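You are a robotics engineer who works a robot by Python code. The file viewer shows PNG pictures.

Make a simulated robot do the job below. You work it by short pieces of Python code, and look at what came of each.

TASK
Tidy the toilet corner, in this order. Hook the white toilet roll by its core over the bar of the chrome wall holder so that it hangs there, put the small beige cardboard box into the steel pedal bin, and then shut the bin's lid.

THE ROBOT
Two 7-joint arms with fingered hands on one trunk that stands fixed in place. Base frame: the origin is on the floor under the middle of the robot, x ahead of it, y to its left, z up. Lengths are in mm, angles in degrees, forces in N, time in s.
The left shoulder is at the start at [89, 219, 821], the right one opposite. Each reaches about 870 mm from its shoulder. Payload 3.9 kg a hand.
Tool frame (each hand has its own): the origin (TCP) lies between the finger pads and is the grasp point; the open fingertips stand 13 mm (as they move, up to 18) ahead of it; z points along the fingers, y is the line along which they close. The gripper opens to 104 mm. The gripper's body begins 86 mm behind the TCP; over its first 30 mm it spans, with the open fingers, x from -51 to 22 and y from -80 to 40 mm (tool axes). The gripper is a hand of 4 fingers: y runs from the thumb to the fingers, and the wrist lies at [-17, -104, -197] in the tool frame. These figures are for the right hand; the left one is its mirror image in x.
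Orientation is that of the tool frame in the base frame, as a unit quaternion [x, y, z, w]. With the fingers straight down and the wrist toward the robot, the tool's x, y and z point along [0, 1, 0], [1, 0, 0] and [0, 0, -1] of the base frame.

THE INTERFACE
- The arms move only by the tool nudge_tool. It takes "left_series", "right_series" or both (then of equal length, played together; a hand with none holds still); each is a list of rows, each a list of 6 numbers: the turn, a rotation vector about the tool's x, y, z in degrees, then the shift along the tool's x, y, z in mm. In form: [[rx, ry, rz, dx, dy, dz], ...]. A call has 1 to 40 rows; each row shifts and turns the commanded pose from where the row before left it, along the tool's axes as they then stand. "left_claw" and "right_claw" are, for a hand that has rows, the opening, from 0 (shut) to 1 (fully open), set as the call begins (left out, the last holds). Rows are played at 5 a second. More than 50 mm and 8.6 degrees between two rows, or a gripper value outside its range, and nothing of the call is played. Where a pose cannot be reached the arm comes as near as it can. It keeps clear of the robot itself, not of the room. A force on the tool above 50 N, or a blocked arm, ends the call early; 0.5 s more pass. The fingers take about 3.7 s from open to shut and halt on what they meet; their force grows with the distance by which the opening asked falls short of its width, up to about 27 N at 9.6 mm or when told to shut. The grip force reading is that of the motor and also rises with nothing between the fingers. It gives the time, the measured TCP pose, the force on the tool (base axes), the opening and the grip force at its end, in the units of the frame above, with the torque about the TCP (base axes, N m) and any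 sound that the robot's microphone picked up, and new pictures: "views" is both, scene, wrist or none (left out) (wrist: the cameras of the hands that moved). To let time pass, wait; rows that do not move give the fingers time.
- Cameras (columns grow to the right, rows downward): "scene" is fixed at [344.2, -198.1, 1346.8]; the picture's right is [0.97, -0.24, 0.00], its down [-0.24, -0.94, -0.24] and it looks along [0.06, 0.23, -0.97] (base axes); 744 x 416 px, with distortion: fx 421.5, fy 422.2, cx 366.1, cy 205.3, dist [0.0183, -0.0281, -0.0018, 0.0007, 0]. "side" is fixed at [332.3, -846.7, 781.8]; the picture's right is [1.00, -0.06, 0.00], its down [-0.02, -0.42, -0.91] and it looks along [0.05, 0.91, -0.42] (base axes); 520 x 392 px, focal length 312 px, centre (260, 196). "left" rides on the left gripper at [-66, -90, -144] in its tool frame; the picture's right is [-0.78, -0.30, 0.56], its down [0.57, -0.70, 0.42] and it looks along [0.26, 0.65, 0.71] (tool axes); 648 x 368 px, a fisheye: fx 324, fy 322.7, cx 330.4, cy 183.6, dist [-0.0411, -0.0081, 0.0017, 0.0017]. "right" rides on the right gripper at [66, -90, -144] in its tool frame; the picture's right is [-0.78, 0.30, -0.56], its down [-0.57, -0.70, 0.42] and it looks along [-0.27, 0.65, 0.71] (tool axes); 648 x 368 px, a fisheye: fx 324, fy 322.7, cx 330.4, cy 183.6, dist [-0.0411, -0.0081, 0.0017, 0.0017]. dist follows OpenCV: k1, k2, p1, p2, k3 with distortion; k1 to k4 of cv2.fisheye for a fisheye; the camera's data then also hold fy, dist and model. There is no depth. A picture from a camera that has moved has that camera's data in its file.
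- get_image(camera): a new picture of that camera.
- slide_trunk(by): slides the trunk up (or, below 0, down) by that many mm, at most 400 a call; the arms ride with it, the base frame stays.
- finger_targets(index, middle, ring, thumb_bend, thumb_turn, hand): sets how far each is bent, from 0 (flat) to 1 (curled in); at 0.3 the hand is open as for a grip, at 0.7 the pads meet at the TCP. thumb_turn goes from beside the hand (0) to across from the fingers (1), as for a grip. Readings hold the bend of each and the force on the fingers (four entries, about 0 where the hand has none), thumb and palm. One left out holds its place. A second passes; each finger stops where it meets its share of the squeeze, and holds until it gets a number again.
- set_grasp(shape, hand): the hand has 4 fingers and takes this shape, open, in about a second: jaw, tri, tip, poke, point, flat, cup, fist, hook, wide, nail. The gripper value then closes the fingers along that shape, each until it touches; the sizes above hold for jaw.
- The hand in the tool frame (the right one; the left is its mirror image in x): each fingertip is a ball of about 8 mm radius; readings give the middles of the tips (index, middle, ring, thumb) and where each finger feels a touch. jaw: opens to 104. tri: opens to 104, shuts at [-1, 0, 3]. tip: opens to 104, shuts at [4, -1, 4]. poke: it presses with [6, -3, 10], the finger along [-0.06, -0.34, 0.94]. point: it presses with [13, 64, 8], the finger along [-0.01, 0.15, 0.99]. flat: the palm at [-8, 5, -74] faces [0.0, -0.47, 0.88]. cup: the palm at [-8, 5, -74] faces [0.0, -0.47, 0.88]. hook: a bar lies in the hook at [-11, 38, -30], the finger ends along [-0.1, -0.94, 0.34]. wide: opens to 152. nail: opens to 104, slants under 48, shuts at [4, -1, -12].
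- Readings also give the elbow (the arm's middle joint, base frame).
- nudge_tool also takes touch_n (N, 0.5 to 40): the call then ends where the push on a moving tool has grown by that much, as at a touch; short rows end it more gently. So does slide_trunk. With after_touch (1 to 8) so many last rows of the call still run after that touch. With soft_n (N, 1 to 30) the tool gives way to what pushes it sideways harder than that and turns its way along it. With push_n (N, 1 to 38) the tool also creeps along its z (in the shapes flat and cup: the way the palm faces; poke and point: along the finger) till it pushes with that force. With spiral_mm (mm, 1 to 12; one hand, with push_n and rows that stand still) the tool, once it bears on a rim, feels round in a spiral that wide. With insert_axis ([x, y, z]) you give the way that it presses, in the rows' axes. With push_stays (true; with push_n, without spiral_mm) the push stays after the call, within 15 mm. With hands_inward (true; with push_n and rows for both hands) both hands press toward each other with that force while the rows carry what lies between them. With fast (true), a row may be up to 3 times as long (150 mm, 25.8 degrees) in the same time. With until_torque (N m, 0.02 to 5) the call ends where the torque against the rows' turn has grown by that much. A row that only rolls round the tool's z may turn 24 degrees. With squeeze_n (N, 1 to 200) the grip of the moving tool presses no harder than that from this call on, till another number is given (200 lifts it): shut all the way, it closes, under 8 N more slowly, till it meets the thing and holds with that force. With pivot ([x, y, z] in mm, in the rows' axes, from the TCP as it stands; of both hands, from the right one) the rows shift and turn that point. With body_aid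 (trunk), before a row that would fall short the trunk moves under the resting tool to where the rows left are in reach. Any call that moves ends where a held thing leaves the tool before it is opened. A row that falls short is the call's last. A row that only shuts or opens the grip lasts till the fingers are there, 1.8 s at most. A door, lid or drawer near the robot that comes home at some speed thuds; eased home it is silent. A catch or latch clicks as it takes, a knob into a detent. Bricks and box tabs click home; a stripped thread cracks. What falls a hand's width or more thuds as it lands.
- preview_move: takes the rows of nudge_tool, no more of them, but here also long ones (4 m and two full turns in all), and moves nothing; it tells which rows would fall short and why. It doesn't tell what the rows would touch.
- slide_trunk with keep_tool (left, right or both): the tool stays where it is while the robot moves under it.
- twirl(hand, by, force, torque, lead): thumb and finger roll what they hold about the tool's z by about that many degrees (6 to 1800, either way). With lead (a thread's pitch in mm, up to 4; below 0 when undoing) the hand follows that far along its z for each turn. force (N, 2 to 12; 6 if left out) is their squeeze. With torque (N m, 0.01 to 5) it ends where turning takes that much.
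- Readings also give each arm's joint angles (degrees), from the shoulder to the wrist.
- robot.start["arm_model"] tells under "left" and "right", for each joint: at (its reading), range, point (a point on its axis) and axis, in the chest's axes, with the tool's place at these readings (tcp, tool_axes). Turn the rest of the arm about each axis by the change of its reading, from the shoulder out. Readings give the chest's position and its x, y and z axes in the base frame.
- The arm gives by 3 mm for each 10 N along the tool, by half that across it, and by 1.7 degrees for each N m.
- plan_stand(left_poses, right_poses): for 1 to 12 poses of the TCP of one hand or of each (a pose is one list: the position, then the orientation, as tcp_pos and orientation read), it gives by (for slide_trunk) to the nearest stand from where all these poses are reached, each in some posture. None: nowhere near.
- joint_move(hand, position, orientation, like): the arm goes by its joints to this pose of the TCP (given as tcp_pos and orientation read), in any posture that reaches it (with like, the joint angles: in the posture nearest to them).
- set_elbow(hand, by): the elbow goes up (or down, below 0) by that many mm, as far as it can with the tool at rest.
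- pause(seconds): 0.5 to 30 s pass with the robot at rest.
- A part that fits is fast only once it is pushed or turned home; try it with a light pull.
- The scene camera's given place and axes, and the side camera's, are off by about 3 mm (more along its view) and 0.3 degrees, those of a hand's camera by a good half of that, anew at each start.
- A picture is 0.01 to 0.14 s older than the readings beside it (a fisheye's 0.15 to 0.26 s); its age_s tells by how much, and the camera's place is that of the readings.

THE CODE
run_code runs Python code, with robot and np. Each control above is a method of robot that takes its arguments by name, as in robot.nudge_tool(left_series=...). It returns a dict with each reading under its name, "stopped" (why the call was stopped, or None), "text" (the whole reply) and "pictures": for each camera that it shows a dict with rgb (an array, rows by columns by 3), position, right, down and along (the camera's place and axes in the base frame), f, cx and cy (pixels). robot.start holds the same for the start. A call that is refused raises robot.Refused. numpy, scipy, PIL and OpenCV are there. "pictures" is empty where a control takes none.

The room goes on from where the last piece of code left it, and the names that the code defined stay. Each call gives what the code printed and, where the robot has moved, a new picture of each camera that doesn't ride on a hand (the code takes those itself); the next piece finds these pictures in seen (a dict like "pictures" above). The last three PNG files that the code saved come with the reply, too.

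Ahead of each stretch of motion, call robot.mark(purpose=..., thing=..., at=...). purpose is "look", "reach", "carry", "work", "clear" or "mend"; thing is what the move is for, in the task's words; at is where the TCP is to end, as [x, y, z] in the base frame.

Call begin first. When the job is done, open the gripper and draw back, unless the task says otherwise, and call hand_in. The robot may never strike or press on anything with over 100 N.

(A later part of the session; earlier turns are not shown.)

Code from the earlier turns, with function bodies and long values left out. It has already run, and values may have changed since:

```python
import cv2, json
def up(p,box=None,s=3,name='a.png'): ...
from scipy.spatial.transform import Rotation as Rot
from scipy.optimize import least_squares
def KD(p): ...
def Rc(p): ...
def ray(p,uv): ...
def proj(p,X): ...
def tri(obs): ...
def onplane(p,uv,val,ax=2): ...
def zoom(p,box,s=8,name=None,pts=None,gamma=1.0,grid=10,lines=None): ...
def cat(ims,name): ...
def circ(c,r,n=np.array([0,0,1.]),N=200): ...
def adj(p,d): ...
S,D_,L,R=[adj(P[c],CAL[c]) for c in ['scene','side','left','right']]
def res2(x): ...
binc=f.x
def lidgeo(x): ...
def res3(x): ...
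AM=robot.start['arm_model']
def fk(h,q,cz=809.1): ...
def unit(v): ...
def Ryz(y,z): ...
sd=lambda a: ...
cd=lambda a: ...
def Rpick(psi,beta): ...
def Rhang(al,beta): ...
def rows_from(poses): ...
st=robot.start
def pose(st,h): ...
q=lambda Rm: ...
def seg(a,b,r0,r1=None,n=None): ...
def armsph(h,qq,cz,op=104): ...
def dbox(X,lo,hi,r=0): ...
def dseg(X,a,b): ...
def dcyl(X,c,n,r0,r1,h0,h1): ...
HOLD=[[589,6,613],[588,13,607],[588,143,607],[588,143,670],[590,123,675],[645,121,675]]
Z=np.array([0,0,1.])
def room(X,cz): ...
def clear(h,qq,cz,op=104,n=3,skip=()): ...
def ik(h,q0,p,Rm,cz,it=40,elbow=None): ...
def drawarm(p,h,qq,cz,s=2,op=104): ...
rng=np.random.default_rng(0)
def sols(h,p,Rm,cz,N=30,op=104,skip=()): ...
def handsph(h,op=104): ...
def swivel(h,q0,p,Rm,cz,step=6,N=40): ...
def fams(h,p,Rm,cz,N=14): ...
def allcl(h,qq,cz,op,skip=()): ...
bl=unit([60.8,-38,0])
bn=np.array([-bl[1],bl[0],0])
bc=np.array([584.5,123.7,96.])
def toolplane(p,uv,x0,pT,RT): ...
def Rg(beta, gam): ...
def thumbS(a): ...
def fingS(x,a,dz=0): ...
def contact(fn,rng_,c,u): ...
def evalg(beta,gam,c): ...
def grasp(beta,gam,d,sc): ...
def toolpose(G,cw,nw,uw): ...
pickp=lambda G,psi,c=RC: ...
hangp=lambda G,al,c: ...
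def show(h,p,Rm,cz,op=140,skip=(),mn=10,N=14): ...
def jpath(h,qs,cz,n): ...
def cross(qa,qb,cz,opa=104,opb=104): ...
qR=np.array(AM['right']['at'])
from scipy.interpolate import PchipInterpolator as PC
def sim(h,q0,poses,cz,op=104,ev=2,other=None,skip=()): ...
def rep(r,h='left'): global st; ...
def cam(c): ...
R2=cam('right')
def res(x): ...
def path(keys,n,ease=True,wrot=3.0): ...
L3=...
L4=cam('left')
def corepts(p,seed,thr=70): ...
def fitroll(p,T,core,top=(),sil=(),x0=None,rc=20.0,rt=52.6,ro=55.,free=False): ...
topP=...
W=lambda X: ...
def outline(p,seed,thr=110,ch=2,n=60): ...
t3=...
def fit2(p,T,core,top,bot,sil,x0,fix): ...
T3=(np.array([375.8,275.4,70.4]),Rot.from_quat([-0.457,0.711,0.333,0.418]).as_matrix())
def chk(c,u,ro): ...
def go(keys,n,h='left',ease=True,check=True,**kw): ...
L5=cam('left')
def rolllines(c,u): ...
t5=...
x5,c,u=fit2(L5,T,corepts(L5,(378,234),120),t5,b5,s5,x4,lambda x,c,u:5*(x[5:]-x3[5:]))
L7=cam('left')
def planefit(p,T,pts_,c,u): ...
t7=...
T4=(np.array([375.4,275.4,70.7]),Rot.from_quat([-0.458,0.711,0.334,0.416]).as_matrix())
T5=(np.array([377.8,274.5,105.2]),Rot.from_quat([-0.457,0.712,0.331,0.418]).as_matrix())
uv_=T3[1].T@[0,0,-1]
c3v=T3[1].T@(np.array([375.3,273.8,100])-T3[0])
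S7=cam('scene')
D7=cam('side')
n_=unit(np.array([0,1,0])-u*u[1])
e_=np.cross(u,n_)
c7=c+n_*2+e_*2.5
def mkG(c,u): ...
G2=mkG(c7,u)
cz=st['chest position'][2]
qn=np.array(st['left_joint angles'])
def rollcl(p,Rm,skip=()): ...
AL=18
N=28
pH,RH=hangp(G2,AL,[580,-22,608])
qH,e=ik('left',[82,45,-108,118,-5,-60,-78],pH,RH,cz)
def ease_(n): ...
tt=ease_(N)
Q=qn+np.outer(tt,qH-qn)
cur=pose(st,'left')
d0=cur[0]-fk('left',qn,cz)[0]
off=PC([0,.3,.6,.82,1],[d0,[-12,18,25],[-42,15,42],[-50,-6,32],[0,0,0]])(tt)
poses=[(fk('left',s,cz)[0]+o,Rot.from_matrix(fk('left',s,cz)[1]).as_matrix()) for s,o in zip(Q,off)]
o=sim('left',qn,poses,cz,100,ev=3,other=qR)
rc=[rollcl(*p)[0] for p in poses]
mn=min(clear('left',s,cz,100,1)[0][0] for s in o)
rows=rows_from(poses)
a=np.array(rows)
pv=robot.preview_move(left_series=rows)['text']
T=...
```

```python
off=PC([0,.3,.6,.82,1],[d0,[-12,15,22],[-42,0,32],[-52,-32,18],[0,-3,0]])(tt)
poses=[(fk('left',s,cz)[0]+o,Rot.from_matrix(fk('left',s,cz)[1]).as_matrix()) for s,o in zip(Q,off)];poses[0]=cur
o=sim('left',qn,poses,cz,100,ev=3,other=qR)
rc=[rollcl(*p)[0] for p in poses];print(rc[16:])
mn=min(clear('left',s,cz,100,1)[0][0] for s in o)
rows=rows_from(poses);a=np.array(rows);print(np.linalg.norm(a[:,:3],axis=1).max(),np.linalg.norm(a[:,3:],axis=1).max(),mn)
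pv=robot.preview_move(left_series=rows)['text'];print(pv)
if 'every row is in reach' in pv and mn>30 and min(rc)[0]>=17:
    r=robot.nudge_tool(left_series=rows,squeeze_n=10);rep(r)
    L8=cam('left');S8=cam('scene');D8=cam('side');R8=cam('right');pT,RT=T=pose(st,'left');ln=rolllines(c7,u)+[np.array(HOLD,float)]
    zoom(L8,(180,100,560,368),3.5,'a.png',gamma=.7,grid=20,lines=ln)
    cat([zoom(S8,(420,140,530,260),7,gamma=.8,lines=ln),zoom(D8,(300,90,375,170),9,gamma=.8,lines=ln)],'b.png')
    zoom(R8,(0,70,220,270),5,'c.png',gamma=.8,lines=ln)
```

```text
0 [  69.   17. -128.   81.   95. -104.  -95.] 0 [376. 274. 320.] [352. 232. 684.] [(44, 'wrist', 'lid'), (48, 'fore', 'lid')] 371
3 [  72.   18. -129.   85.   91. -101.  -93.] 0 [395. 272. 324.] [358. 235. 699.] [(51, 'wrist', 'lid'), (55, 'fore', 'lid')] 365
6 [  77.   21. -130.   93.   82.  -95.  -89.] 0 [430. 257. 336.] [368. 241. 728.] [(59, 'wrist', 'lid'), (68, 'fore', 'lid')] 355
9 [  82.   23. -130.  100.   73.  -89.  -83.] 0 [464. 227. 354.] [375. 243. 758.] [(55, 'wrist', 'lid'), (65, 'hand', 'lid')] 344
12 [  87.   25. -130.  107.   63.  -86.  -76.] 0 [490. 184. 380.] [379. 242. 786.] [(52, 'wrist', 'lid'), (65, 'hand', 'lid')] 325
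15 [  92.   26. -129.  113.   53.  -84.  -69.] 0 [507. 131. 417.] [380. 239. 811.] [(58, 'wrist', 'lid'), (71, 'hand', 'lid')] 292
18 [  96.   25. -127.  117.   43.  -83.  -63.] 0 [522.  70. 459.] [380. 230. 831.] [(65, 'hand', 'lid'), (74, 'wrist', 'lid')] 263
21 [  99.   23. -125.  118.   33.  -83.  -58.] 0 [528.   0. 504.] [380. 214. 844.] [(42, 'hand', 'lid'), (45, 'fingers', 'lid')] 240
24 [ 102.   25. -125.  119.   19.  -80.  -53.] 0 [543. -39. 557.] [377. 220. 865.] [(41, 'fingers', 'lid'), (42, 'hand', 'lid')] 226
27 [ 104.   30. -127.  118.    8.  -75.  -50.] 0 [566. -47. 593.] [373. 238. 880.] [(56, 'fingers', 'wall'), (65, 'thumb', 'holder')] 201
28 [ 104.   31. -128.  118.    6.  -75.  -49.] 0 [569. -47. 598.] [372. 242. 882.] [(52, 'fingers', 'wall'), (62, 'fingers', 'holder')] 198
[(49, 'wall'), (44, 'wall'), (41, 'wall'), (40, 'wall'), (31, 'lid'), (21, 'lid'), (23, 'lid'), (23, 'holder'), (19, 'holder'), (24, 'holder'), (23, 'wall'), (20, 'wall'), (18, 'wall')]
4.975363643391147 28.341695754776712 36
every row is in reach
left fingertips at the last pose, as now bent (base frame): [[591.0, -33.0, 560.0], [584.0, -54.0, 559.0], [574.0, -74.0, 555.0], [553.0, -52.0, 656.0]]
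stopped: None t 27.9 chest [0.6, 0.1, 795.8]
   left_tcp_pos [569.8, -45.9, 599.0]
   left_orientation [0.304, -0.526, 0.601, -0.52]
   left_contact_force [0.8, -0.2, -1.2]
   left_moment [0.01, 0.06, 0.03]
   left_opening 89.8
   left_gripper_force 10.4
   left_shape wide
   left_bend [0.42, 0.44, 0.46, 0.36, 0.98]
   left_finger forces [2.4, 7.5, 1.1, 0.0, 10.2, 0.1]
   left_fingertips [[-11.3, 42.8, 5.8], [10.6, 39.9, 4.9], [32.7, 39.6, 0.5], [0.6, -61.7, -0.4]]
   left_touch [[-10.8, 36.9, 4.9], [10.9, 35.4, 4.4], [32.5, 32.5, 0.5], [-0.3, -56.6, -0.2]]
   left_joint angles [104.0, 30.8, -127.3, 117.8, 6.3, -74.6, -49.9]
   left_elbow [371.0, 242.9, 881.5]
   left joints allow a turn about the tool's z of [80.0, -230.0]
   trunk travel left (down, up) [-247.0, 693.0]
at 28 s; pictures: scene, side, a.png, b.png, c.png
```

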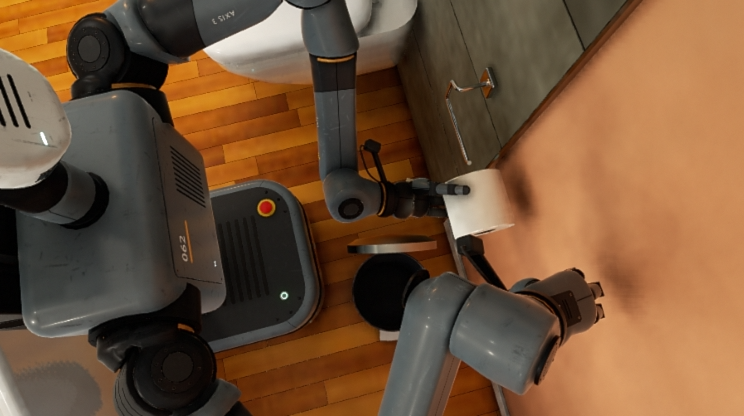

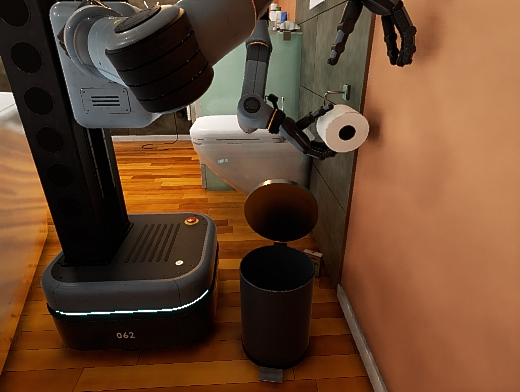

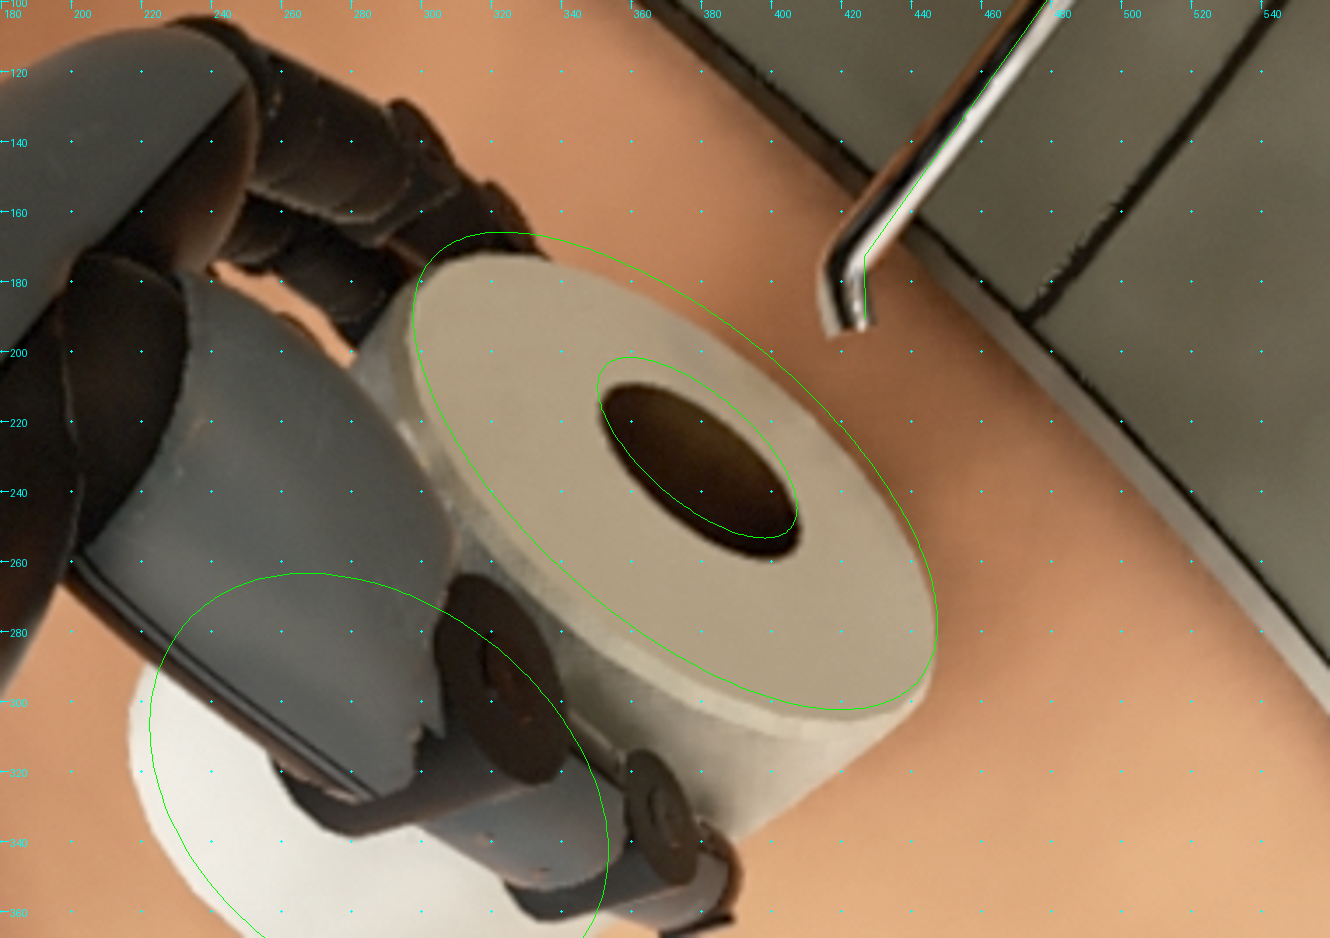

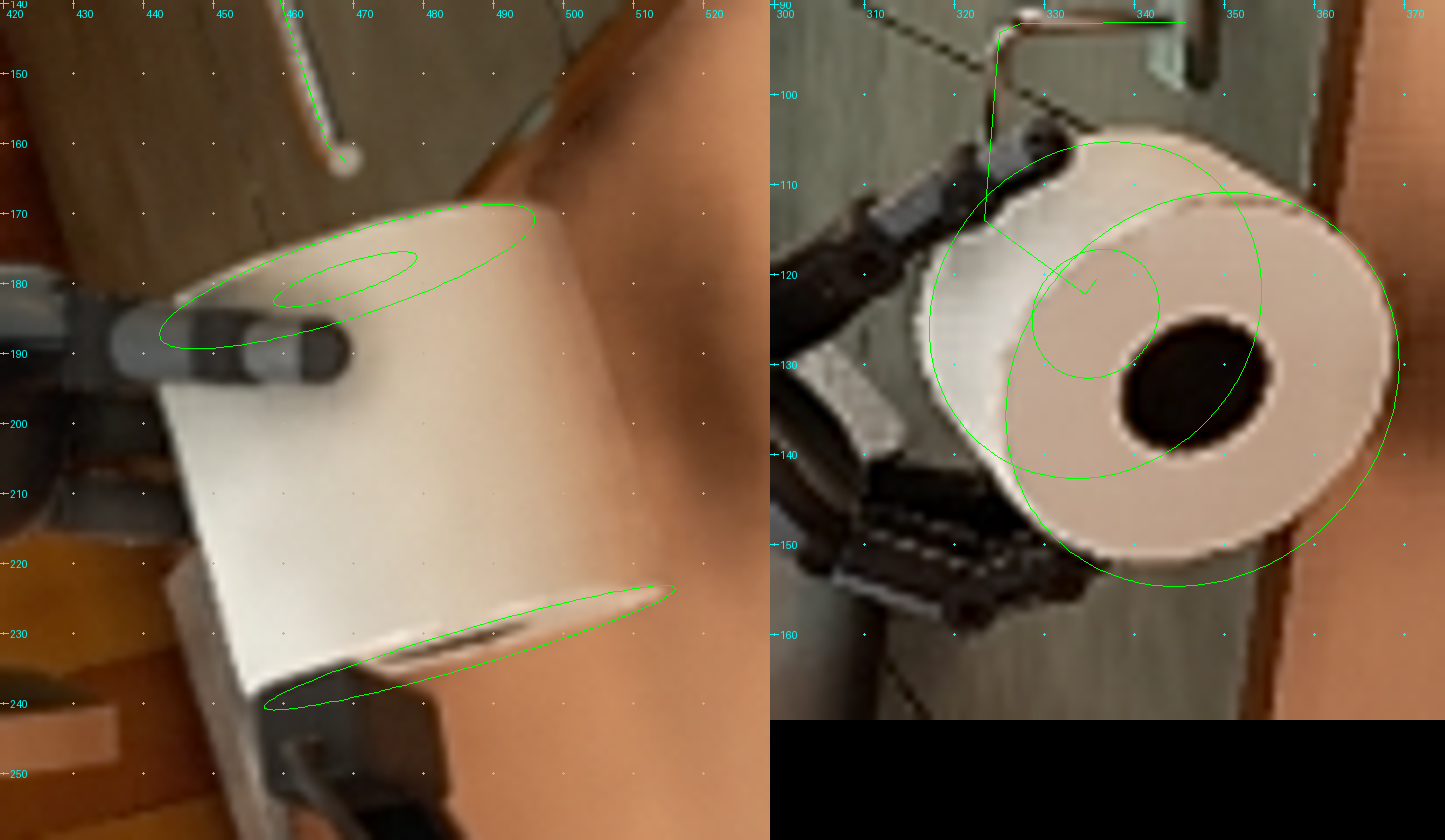

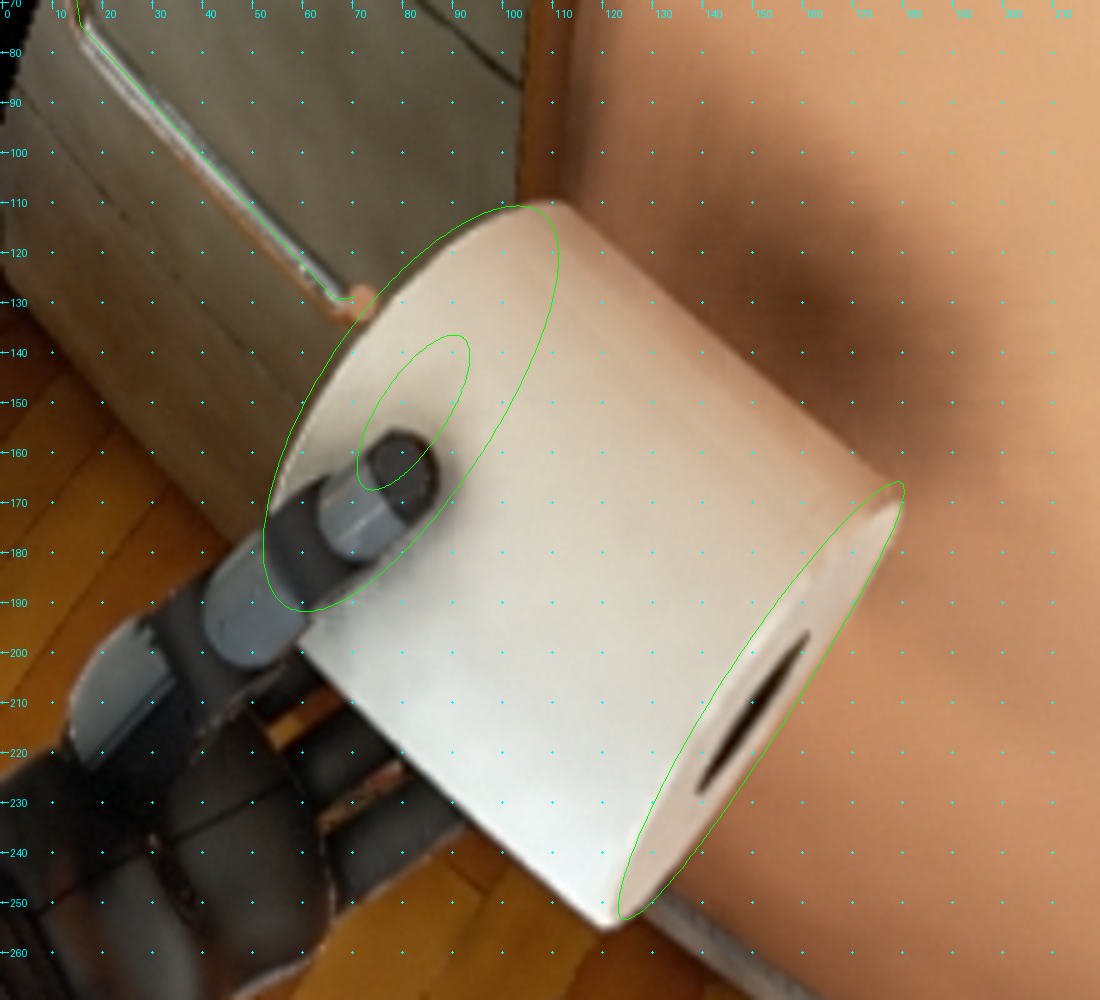

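```python
back=tri([(S8,(484,231.3)),(D8,(346.8,132.2)),(R8,(150,212.3))]);print('back',back)
print('tip',tri([(S8,(468.8,162.3)),(D_,(335.7,121)),(L8,(422.8,194.3)),(R8,(72,130))]))
print('bend',tri([(S8,(466.5,160.8)),(D_,(334.5,123)),(L8,(420.5,175)),(R8,(67.5,130.5))]))
cp=corepts(L8,(378,234),110);el=cv2.fitEllipse(cp.astype(np.float32));print(el)
for y in(-24,-26,-28):print(onplane(L8,np.array(el[0])+[-.5,-2],y,1))
print('model',W(c7),W(c7+u*102))
# silhouette mid-planes
def mid(p,a,b,y):
    o,d1=ray(p,a[0]);_,d2=ray(p,a[1]);_,d3=ray(p,b[0]);_,d4=ray(p,b[1])
    n1=unit(np.cross(d1,d2));n2=unit(np.cross(d3,d4));return o,unit(n1+n2),n1
M=[mid(S8,[(498.8,170),(515.3,223)],[(442.3,194),(455,239)],0),mid(R8,[(113,110.3),(179,167.5)],[(60,200),(119,254.5)],0),mid(D8,[(348,105.5),(359,112)],[(319.5,137.5),(329,148)],0),mid(L8,[(437,305),(392,339)],[(293,185),(222,290)],0)]
for y in(-26,-126):
    A=np.array([[m[1][0],m[1][2]] for m in M]);b=np.array([m[1]@m[0]-m[1][1]*y for m in M]);s=np.linalg.lstsq(A,b,rcond=None)[0]
    print(y,s,A@s-b,[abs((np.array([s[0],y,s[1]])-m[0])@m[2]).round(1) for m in M])
```

```text
back (array([ 577.8, -124.3,  610.9]), [array([0.7, 0.8]), array([-0.5,  0.1]), array([-0.7, -1.3])])
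tip (array([589. ,   4.3, 612.8]), [array([0.2, 1.1]), array([ 0.2, -0.2]), array([ 1.6, -1.8]), array([-0.8,  0.1])])
bend (array([587.9,  11.2, 605.8]), [array([-0.1,  0.6]), array([ 0.1, -0.1]), array([ 2.2, -1.3]), array([0.1, 0.5])])
((379.71112060546875, 234.22100830078125), (31.987089157104492, 72.25849151611328), 129.7987060546875)
[575.4 -24.  612.5]
[579.3 -26.  611.2]
[583.2 -28.  609.9]
model [580.66 -24.1  608.8 ] [ 580.94 -126.1   608.52]
-26 [580.99 609.92] [ 0.17 -0.26  0.21 -0.14] [np.float64(53.8), np.float64(53.7), np.float64(54.8), np.float64(51.2)]
-126 [578.58 608.66] [ 0.28 -0.76  1.13 -0.78] [np.float64(53.7), np.float64(52.7), np.float64(54.6), np.float64(50.7)]
at 28 s; pictures: none, as the robot has not moved
```

```python
p,Rm=pose(st,'left')
Rn=Rot.from_euler('z',1.0,degrees=True).as_matrix()@Rm
robot.mark(purpose='carry',thing='white toilet roll',at=[float(v) for v in (p+[7,150,-17]).round()])
r=go([(p+[7,18,-1],Rn),(p+[7,80,-1],Rn),(p+[7,150,-1],Rn)],14,touch_n=3)
L9=cam('left');S9=cam('scene');D9=cam('side');R9=cam('right');pT,RT=T=pose(st,'left');ln=[np.array(HOLD,float)]
zoom(L9,(180,100,560,368),3.5,'a.png',gamma=.7,grid=20)
cat([zoom(S9,(400,55,510,180),7,gamma=.8),zoom(D9,(290,75,365,160),9,gamma=.8)],'b.png')
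```

```text
stopped: None t 34.5 chest [-0.9, -0.7, 795.2]
   left_tcp_pos [577.6, 104.3, 598.9]
   left_orientation [0.306, -0.523, 0.597, -0.526]
   left_contact_force [-0.1, -0.2, -1.7]
   left_moment [-0.01, 0.04, 0.0]
   left_opening 90.4
   left_gripper_force 10.3
   left_shape wide
   left_bend [0.42, 0.44, 0.46, 0.36, 0.97]
   left_finger forces [1.7, 8.0, 1.3, 0.0, 9.6, 0.0]
   left_fingertips [[-10.8, 44.1, 6.0], [10.6, 39.9, 4.9], [32.7, 39.6, 0.5], [0.6, -61.7, -0.4]]
   left_touch [[-10.7, 38.3, 4.9], [11.2, 34.4, 4.8], [31.8, 32.9, 0.8], [0.2, -55.3, -0.1]]
   left_joint angles [88.6, 63.9, -126.0, 126.4, -19.0, -64.3, -59.9]
   left_elbow [305.0, 409.6, 848.9]
   left joints allow a turn about the tool's z of [70.0, -40.0]
   trunk travel left (down, up) [-247.0, 693.0]
at 34 s; pictures: scene, side, a.png, b.png
```

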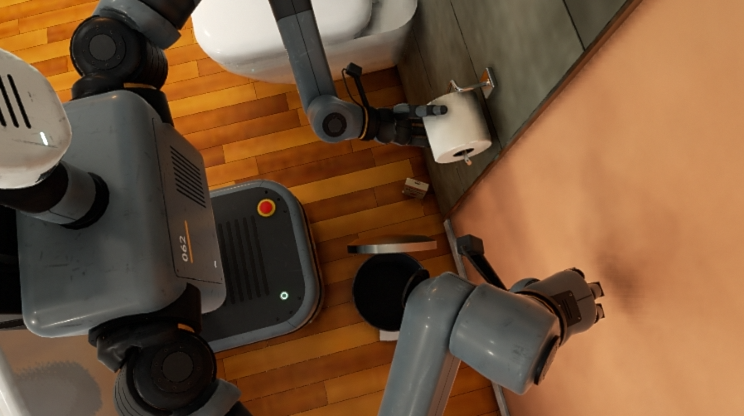

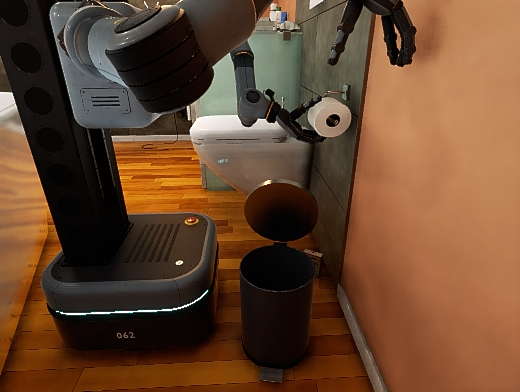

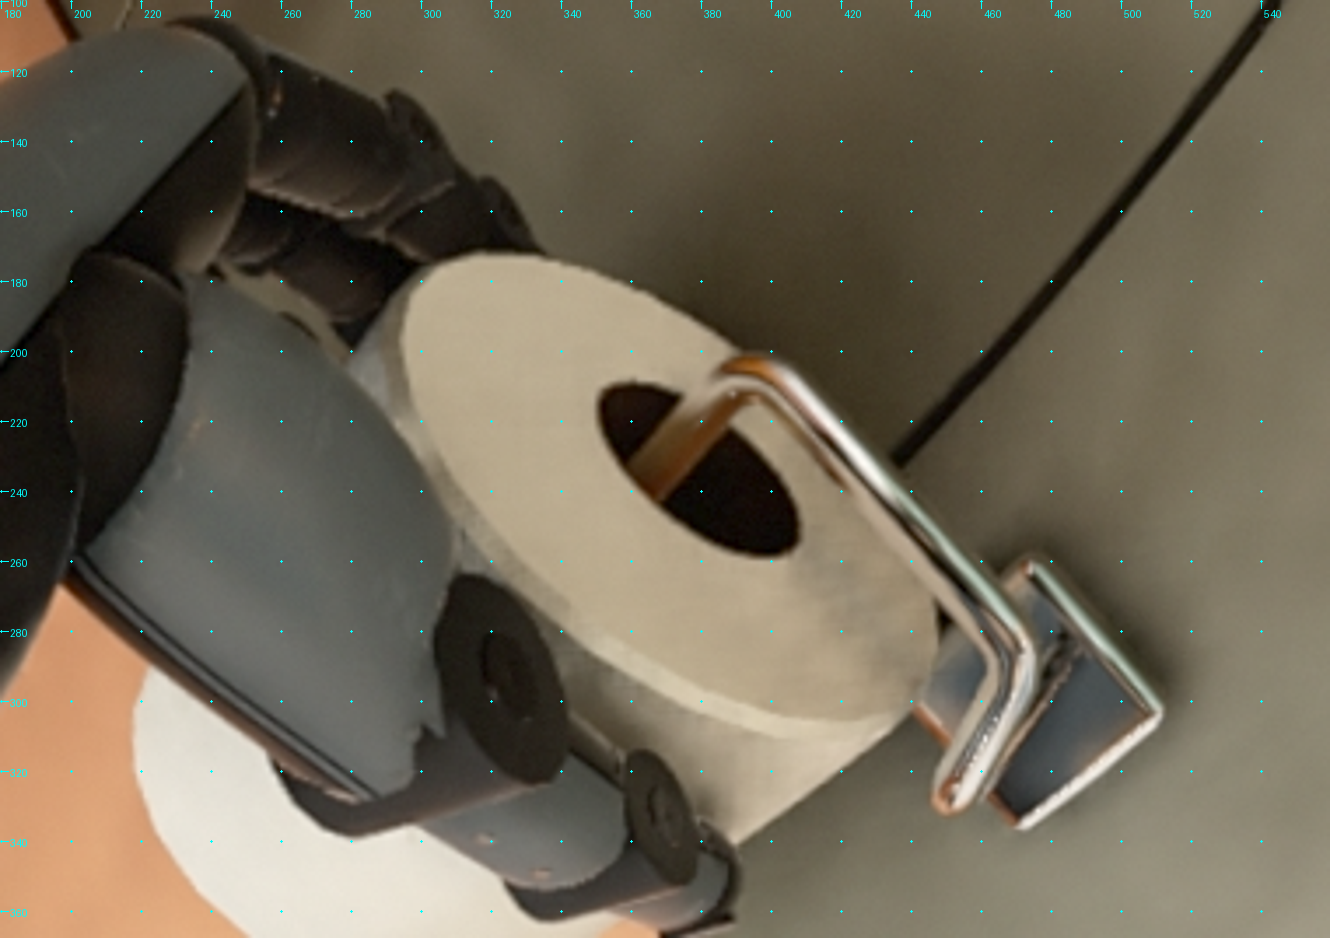

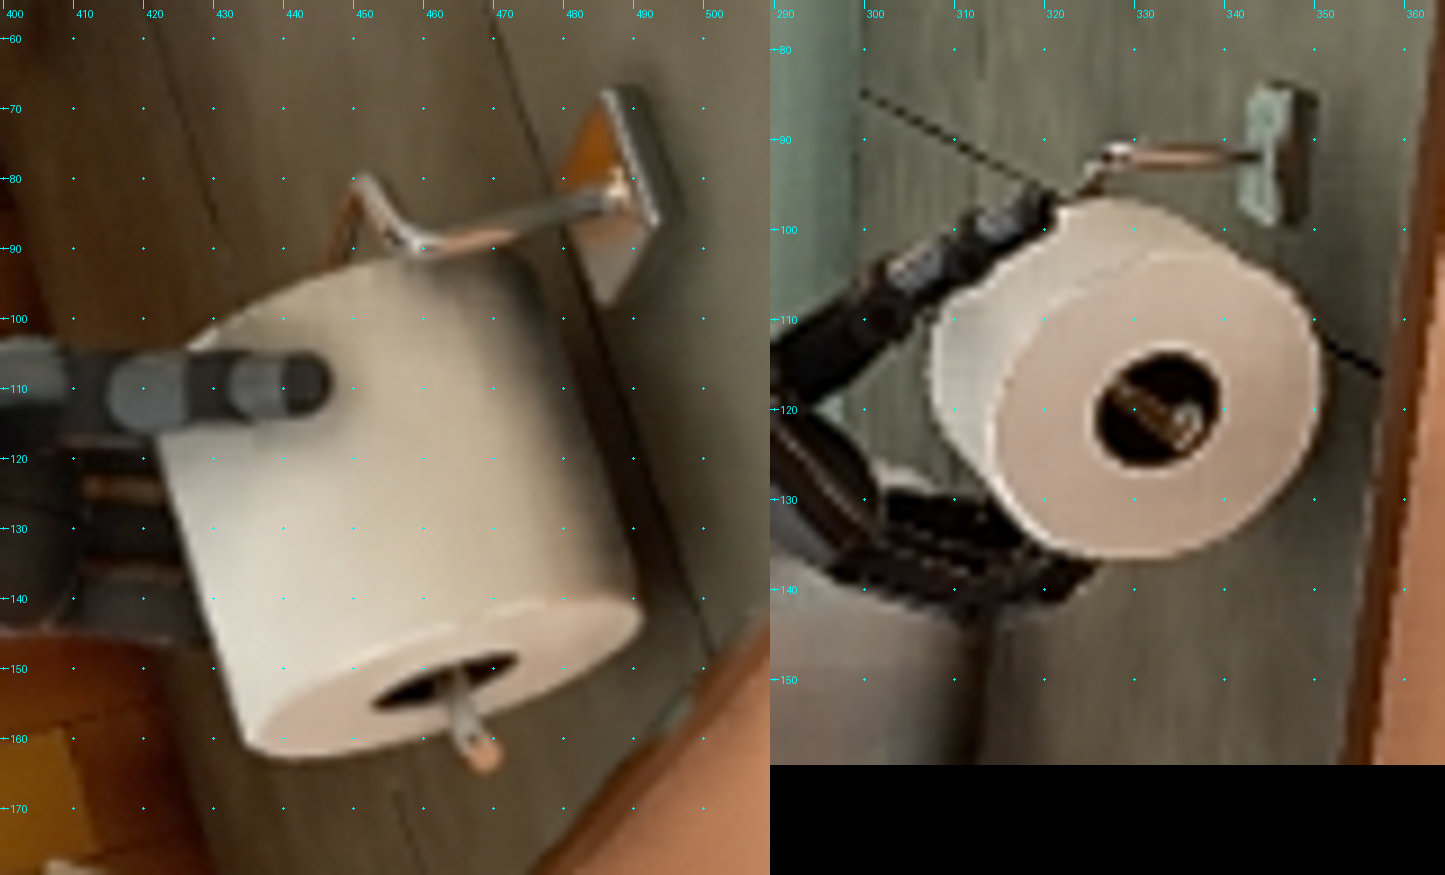

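```python
p,Rm=pose(st,'left')
r=go([(p+[0.5,0,-18],Rm)],5,touch_n=2)
p,Rm=pose(st,'left')
robot.mark(purpose='clear',thing='white toilet roll',at=[float(v) for v in (p+[-70,0,-30]).round()])
r=robot.nudge_tool(left_series=[[0]*6],left_claw=0.92);rep(r)
L9=cam('left');S9=cam('scene');D9=cam('side')
zoom(L9,(180,80,560,368),3.5,'a.png',gamma=.7,grid=20)
cat([zoom(S9,(400,55,510,180),7,gamma=.8),zoom(D9,(290,75,365,160),9,gamma=.8)],'b.png')
```

```text
stopped: None t 36.0 chest [-1.1, -0.7, 795.3]
   left_tcp_pos [576.0, 104.8, 580.8]
   left_orientation [0.306, -0.521, 0.598, -0.527]
   left_contact_force [-0.9, -0.7, -0.7]
   left_moment [-0.05, 0.01, 0.0]
   left_opening 89.3
   left_gripper_force 10.6
   left_shape wide
   left_bend [0.42, 0.44, 0.46, 0.36, 0.97]
   left_finger forces [2.1, 7.0, 0.8, 0.0, 10.1, 0.0]
   left_fingertips [[-10.8, 44.1, 6.0], [11.1, 39.9, 4.5], [32.7, 39.6, 0.5], [-0.1, -61.8, 0.0]]
   left_touch [[-10.8, 37.3, 4.5], [11.3, 35.2, 4.9], [31.8, 32.7, 0.9], [-1.6, -55.7, 0.0]]
   left_joint angles [86.1, 61.9, -126.0, 123.8, -21.0, -64.9, -58.3]
   left_elbow [312.7, 404.6, 839.1]
   left joints allow a turn about the tool's z of [70.0, -40.0]
   trunk travel left (down, up) [-247.0, 693.0]
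stopped: None t 37.9 chest [-1.1, -0.6, 795.3]
   left_tcp_pos [576.2, 105.2, 580.6]
   left_orientation [0.305, -0.522, 0.598, -0.527]
   left_contact_force [-0.9, -0.5, -0.3]
   left_mean force [-0.02, 0.06, -0.11]
   left_moment [-0.03, 0.02, 0.02]
   left_opening 140.6
   left_gripper_force 0.1
   left_shape wide
   left_bend [0.19, 0.2, 0.18, 0.0, 0.96]
   left_finger forces [0.1, 0.1, 0.0, 0.1, 0.0, 0.0]
   left_fingertips [[-13.9, 75.7, -8.6], [11.3, 78.5, -8.2], [37.1, 77.5, -11.6], [0.0, -79.6, -10.9]]
   left_joint angles [86.2, 61.9, -126.1, 123.8, -20.9, -64.9, -58.3]
   left_elbow [312.7, 404.6, 839.1]
   left joints allow a turn about the tool's z of [70.0, -40.0]
   trunk travel left (down, up) [-247.0, 693.0]
at 38 s; pictures: scene, side, a.png, b.png
```

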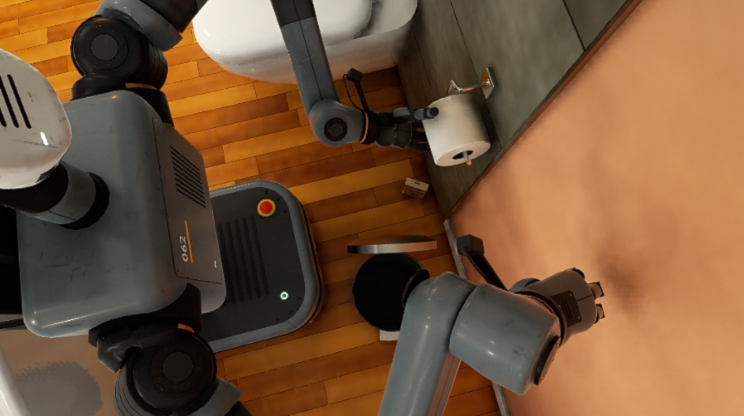

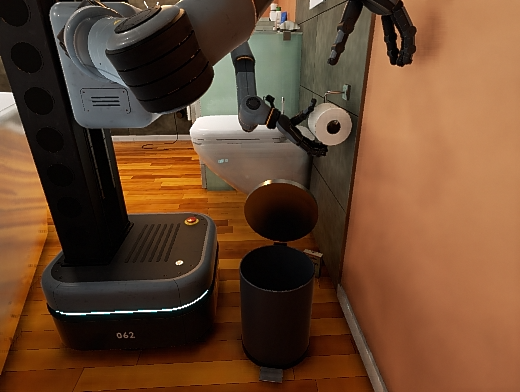

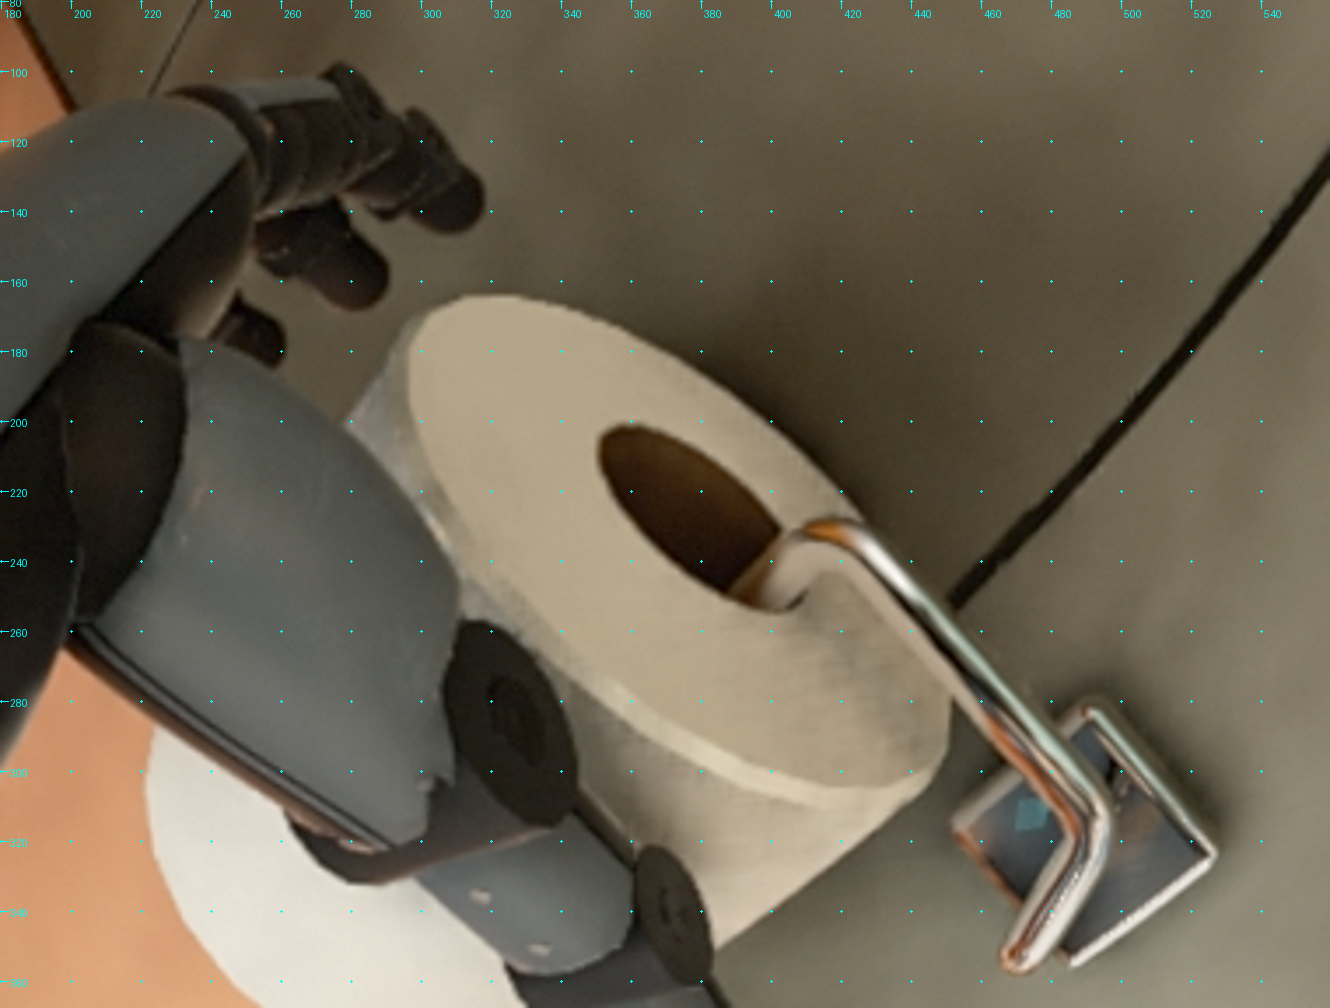

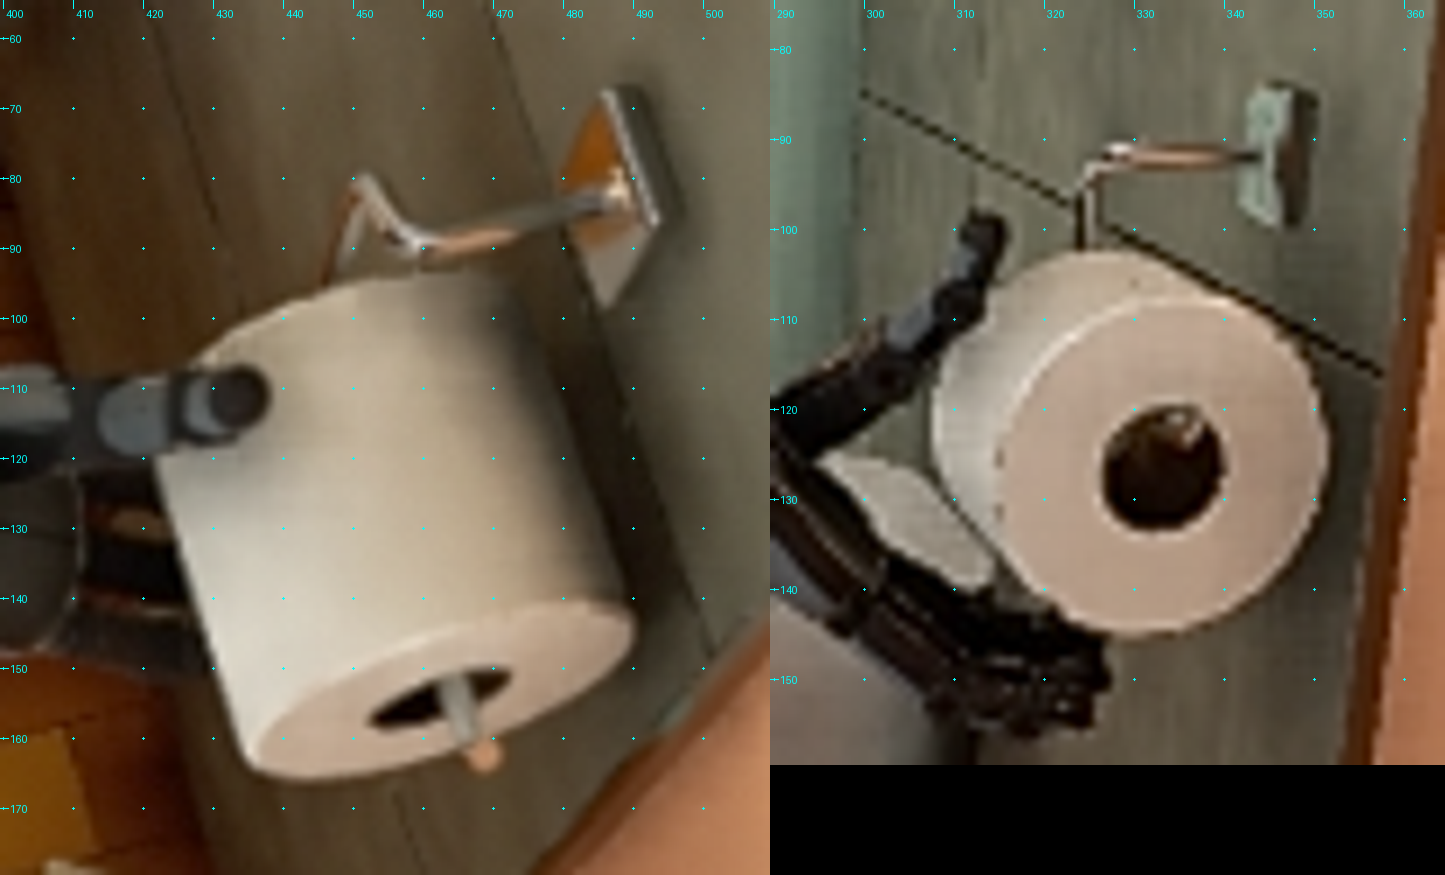

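```python
zoom(R2,(20,160,210,368),5,'a.png',gamma=.4,lines=[circ(binc[:3],98),circ([binc[0],binc[1],10],94)])
BOX=np.array([bc+bl*a*35.8+bn*b*12.7-[0,0,z] for z in(0,96) for a,b in((-1,1),(1,1),(1,-1),(-1,-1))])
def boxlines(B):return [B[[0,1,2,3,0]],B[[4,5,6,7,4]]]+[B[[i,i+4]] for i in range(4)]
zoom(R2,(25,165,95,230),12,'b.png',gamma=.5,lines=boxlines(BOX))
_room=room
def room(X,cz):
    o=_room(X,cz);o['roll']=dcyl(X,np.array([588,76,591.]),np.array([0,1.,0]),-999,55,-51,51);return o
def boxgrasp(phi,sg=1,a=-10,dz=20):
    Rm=Ryz(sg*bn,-Z*cd(phi)+bl*sd(phi));g=bc+bl*a-Z*dz
    return g-Rm@[7,0,4],Rm
qn=np.array(st['left_joint angles'])
for phi in(20,30,40):
  for cz_ in(580,630):
    p,Rm=boxgrasp(phi);qq,e=ik('left',[75,27,-130,80,14,-63,-144],p,Rm,cz_);print(phi,cz_,p.round(),round(e))
    for s in swivel('left',qq,p,Rm,cz_)[::4]:print('   ',s.round(),fk('left',s,cz_)[2][3].round(),clear('left',s,cz_,60,3))
pB,RB=boxgrasp(35)
Bt=(np.vstack([BOX,(BOX[:4]+BOX[4:])/2])-pB)@RB
rg=np.array(AM['left']['range']);h='left';res_=[]
for tr in range(26):
    def res(x):
        p,Rm,pp,ax=fk(h,x[:7],x[7]);c=allcl(h,x[:7],x[7],45)
        r=[np.minimum(c[k]-(20 if k in('upper','elbow','fore','wrist') else 14),0) for k in c]
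        B=Bt@Rm.T+p
        return np.r_[np.concatenate(r),(B[:,2].min())*.03,np.maximum(0,np.linalg.norm(B[:,:2]-binc[:2],axis=1)-78)]
    yaw=rng.uniform(-120,180)
    Rm=Ryz([cd(yaw),sd(yaw),0],[-cd(yaw)*.4,-sd(yaw)*.4,-1])
    q0,e=ik(h,[rng.uniform(40,140),0,rng.uniform(-140,-40),70,rng.uniform(-150,150),rng.uniform(-70,70),rng.uniform(-150,150)],np.array([405,-190,240.]),Rm,600,100)
    f=least_squares(res,np.r_[np.clip(q0,rg[:,0]+7.1,rg[:,1]-7.1),600],bounds=(np.r_[rg[:,0]+7,555],np.r_[rg[:,1]-7,850]),x_scale=[1]*7+[8],max_nfev=150)
    p,Rm,pp,ax=fk(h,f.x[:7],f.x[7]);res_.append((f.cost,f.x))
for cst,x in sorted(res_,key=lambda a:a[0])[:16]:
    p,Rm,pp,ax=fk(h,x[:7],x[7])
    print(round(cst,1),x.round(),'tcp',p.round(),'low',round((Bt@Rm.T+p)[:,2].min()),'y',Rm[:,1],'z',Rm[:,2],'el',pp[3].round(),clear(h,x[:7],x[7],45,2))
```

```text
20 580 [580. 126.  82.] 0
    [  86.   24. -141.   91.   41.  -56. -171.] [378. 243. 563.] [(34, 'fingers', 'wall'), (59, 'fingers', 'floor'), (67, 'hand', 'wall')]
20 630 [580. 126.  82.] 0
    [  79.   19. -142.   80.   40.  -54. -171.] [369. 233. 566.] [(34, 'fingers', 'wall'), (59, 'fingers', 'floor'), (67, 'hand', 'wall')]
30 580 [579. 127.  83.] 0
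    [  74.   34. -129.   91.   20.  -64. -168.] [357. 304. 518.] [(35, 'fingers', 'wall'), (45, 'elbow', 'toilet'), (55, 'fingers', 'floor')]
    [  84.   25. -143.   92.   27.  -59. -156.] [375. 256. 552.] [(35, 'fingers', 'wall'), (55, 'fingers', 'floor'), (72, 'thumb', 'floor')]
30 630 [579. 127.  83.] 0
    [  65.   29. -127.   80.   17.  -61. -170.] [341. 295. 519.] [(35, 'fingers', 'wall'), (55, 'elbow', 'toilet'), (55, 'fingers', 'floor')]
    [  74.   22. -141.   81.   25.  -57. -158.] [363. 254. 551.] [(35, 'fingers', 'wall'), (55, 'fingers', 'floor'), (72, 'thumb', 'floor')]
40 580 [578. 128.  84.] 0
    [  55.   40. -112.   89.   -2.  -68. -171.] [308. 353. 454.] [(-8, 'elbow', 'toilet'), (21, 'upper', 'toilet'), (37, 'fingers', 'wall')]
    [  67.   36. -127.   90.    6.  -67. -159.] [341. 324. 492.] [(19, 'elbow', 'toilet'), (37, 'fingers', 'wall'), (51, 'fingers', 'floor')]
    [  78.   29. -141.   91.   13.  -64. -147.] [365. 280. 527.] [(37, 'fingers', 'wall'), (51, 'fingers', 'floor'), (69, 'elbow', 'toilet')]
40 630 [578. 128.  84.] 0
    [  47.   34. -108.   76.   -7.  -63. -171.] [289. 335. 463.] [(11, 'elbow', 'toilet'), (37, 'fingers', 'wall'), (38, 'upper', 'toilet')]
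    [  58.   31. -124.   77.    2.  -63. -160.] [323. 312. 496.] [(33, 'elbow', 'toilet'), (37, 'fingers', 'wall'), (51, 'fingers', 'floor')]
    [  68.   25. -139.   79.   10.  -61. -148.] [350. 275. 527.] [(37, 'fingers', 'wall'), (51, 'fingers', 'floor'), (73, 'thumb', 'floor')]
0.6 [ 15. -16. -54.  73.   2. -77. -10. 612.] tcp [ 381. -179.  126.] low 36 y [ 0.34 -0.88 -0.35] z [-0.06  0.35 -0.93] el [151. 116. 354.] [(14, 'cam', 'bin'), (14, 'fingers', 'bin')]
0.8 [ 27. -10. -67.  70.   6. -94. 138. 618.] tcp [ 410. -176.  132.] low 41 y [ 0.45  0.8  -0.39] z [-0.08 -0.4  -0.91] el [200. 134. 371.] [(14, 'fingers', 'bin'), (14, 'hand', 'bin')]
1.7 [ 126.  -16. -124.   89.  106.  -43.  149.  555.] tcp [ 399. -193.  155.] low 62 y [ 0.83  0.49 -0.25] z [-0.2  -0.16 -0.97] el [280.   6. 650.] [(14, 'hand', 'bin'), (20, 'fore', 'lid')]
1.7 [ 126.  -16. -124.   89.  105.  -42.  146.  555.] tcp [ 397. -196.  155.] low 62 y [ 0.86  0.44 -0.26] z [-0.22 -0.14 -0.96] el [280.   6. 651.] [(14, 'hand', 'bin'), (20, 'fore', 'lid')]
2.1 [ 126.  -16. -124.   89.  104.  -38.   98.  556.] tcp [ 381. -188.  155.] low 69 y [ 0.9  -0.25 -0.35] z [-0.27  0.29 -0.92] el [280.   6. 652.] [(14, 'hand', 'bin'), (20, 'fore', 'lid')]
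2.4 [ 127.  -16. -124.   88.  106.  -36.   75.  556.] tcp [ 379. -178.  156.] low 73 y [ 0.75 -0.51 -0.43] z [-0.19  0.45 -0.87] el [280.   6. 652.] [(14, 'hand', 'bin'), (18, 'fingers', 'bin')]
3.0 [ 132.  -16. -129.   77.  -70.   30.  -96.  555.] tcp [ 387. -196.  171.] low 81 y [ 0.9  -0.4  -0.16] z [-0.08  0.2  -0.98] el [267.   2. 670.] [(14, 'hand', 'bin'), (20, 'fore', 'lid')]
3.5 [ 117.  -14. -121.   75.  -91.   48.  -64.  594.] tcp [ 380. -193.  180.] low 88 y [ 0.99 -0.01 -0.11] z [-0.11  0.04 -0.99] el [305.  25. 661.] [(14, 'hand', 'bin'), (16, 'thumb', 'bin')]
4.2 [ 104.  -10. -119.   95.   64.  -69.  156.  608.] tcp [ 384. -189.  190.] low 97 y [0.96 0.28 0.  ] z [ 0.01 -0.04 -1.  ] el [331.  54. 631.] [(14, 'hand', 'bin'), (14, 'thumb', 'bin')]
4.6 [ 109.  -12. -113.   82.  102.  -65. -151.  588.] tcp [ 412. -190.  193.] low 101 y [-0.05  0.94 -0.34] z [ 0.29 -0.32 -0.9 ] el [320.  39. 632.] [(14, 'hand', 'bin'), (16, 'fingers', 'bin')]
5.6 [ 116.   -8. -114.   79.  -98.   52. -105.  574.] tcp [ 377. -183.  195.] low 111 y [ 0.81 -0.56 -0.19] z [ 0.04  0.37 -0.93] el [319.  45. 656.] [(14, 'fingers', 'bin'), (14, 'hand', 'bin')]
5.6 [ 131.  -16. -131.   71.  -39.   53.  -11.  557.] tcp [ 408. -187.  203.] low 111 y [ 0.11  0.94 -0.32] z [ 0.21 -0.34 -0.92] el [272.   4. 667.] [(14, 'hand', 'bin'), (16, 'fingers', 'bin')]
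5.7 [ 113.  -11. -118.   78.  123.  -52. -111.  599.] tcp [ 425. -168.  199.] low 113 y [-0.74  0.42 -0.53] z [ 0.54 -0.1  -0.83] el [316.  36. 658.] [(14, 'hand', 'bin'), (16, 'fingers', 'bin')]
8.2 [  98.   -9. -108.   78.   97.  -71. -135.  631.] tcp [ 418. -185.  224.] low 135 y [-0.37  0.83 -0.42] z [ 0.4  -0.27 -0.88] el [337.  64. 635.] [(14, 'fingers', 'bin'), (15, 'hand', 'bin')]
10.3 [ 109.   -3. -113.   86.  108.  -46.  -42.  619.] tcp [ 410. -164.  232.] low 151 y [-0.62 -0.51 -0.6 ] z [ 0.49  0.36 -0.8 ] el [340.  72. 678.] [(14, 'fingers', 'bin'), (16, 'cam', 'lid')]
10.8 [-11. -16. -52. 104. 135.  63. 165. 600.] tcp [ 399. -176.  223.] low 155 y [ 0.66 -0.75  0.06] z [ 0.47  0.35 -0.81] el [ 41. 120. 330.] [(14, 'fingers', 'bin'), (14, 'thumb', 'bin')]
at 38 s; pictures: a.png, b.png
```

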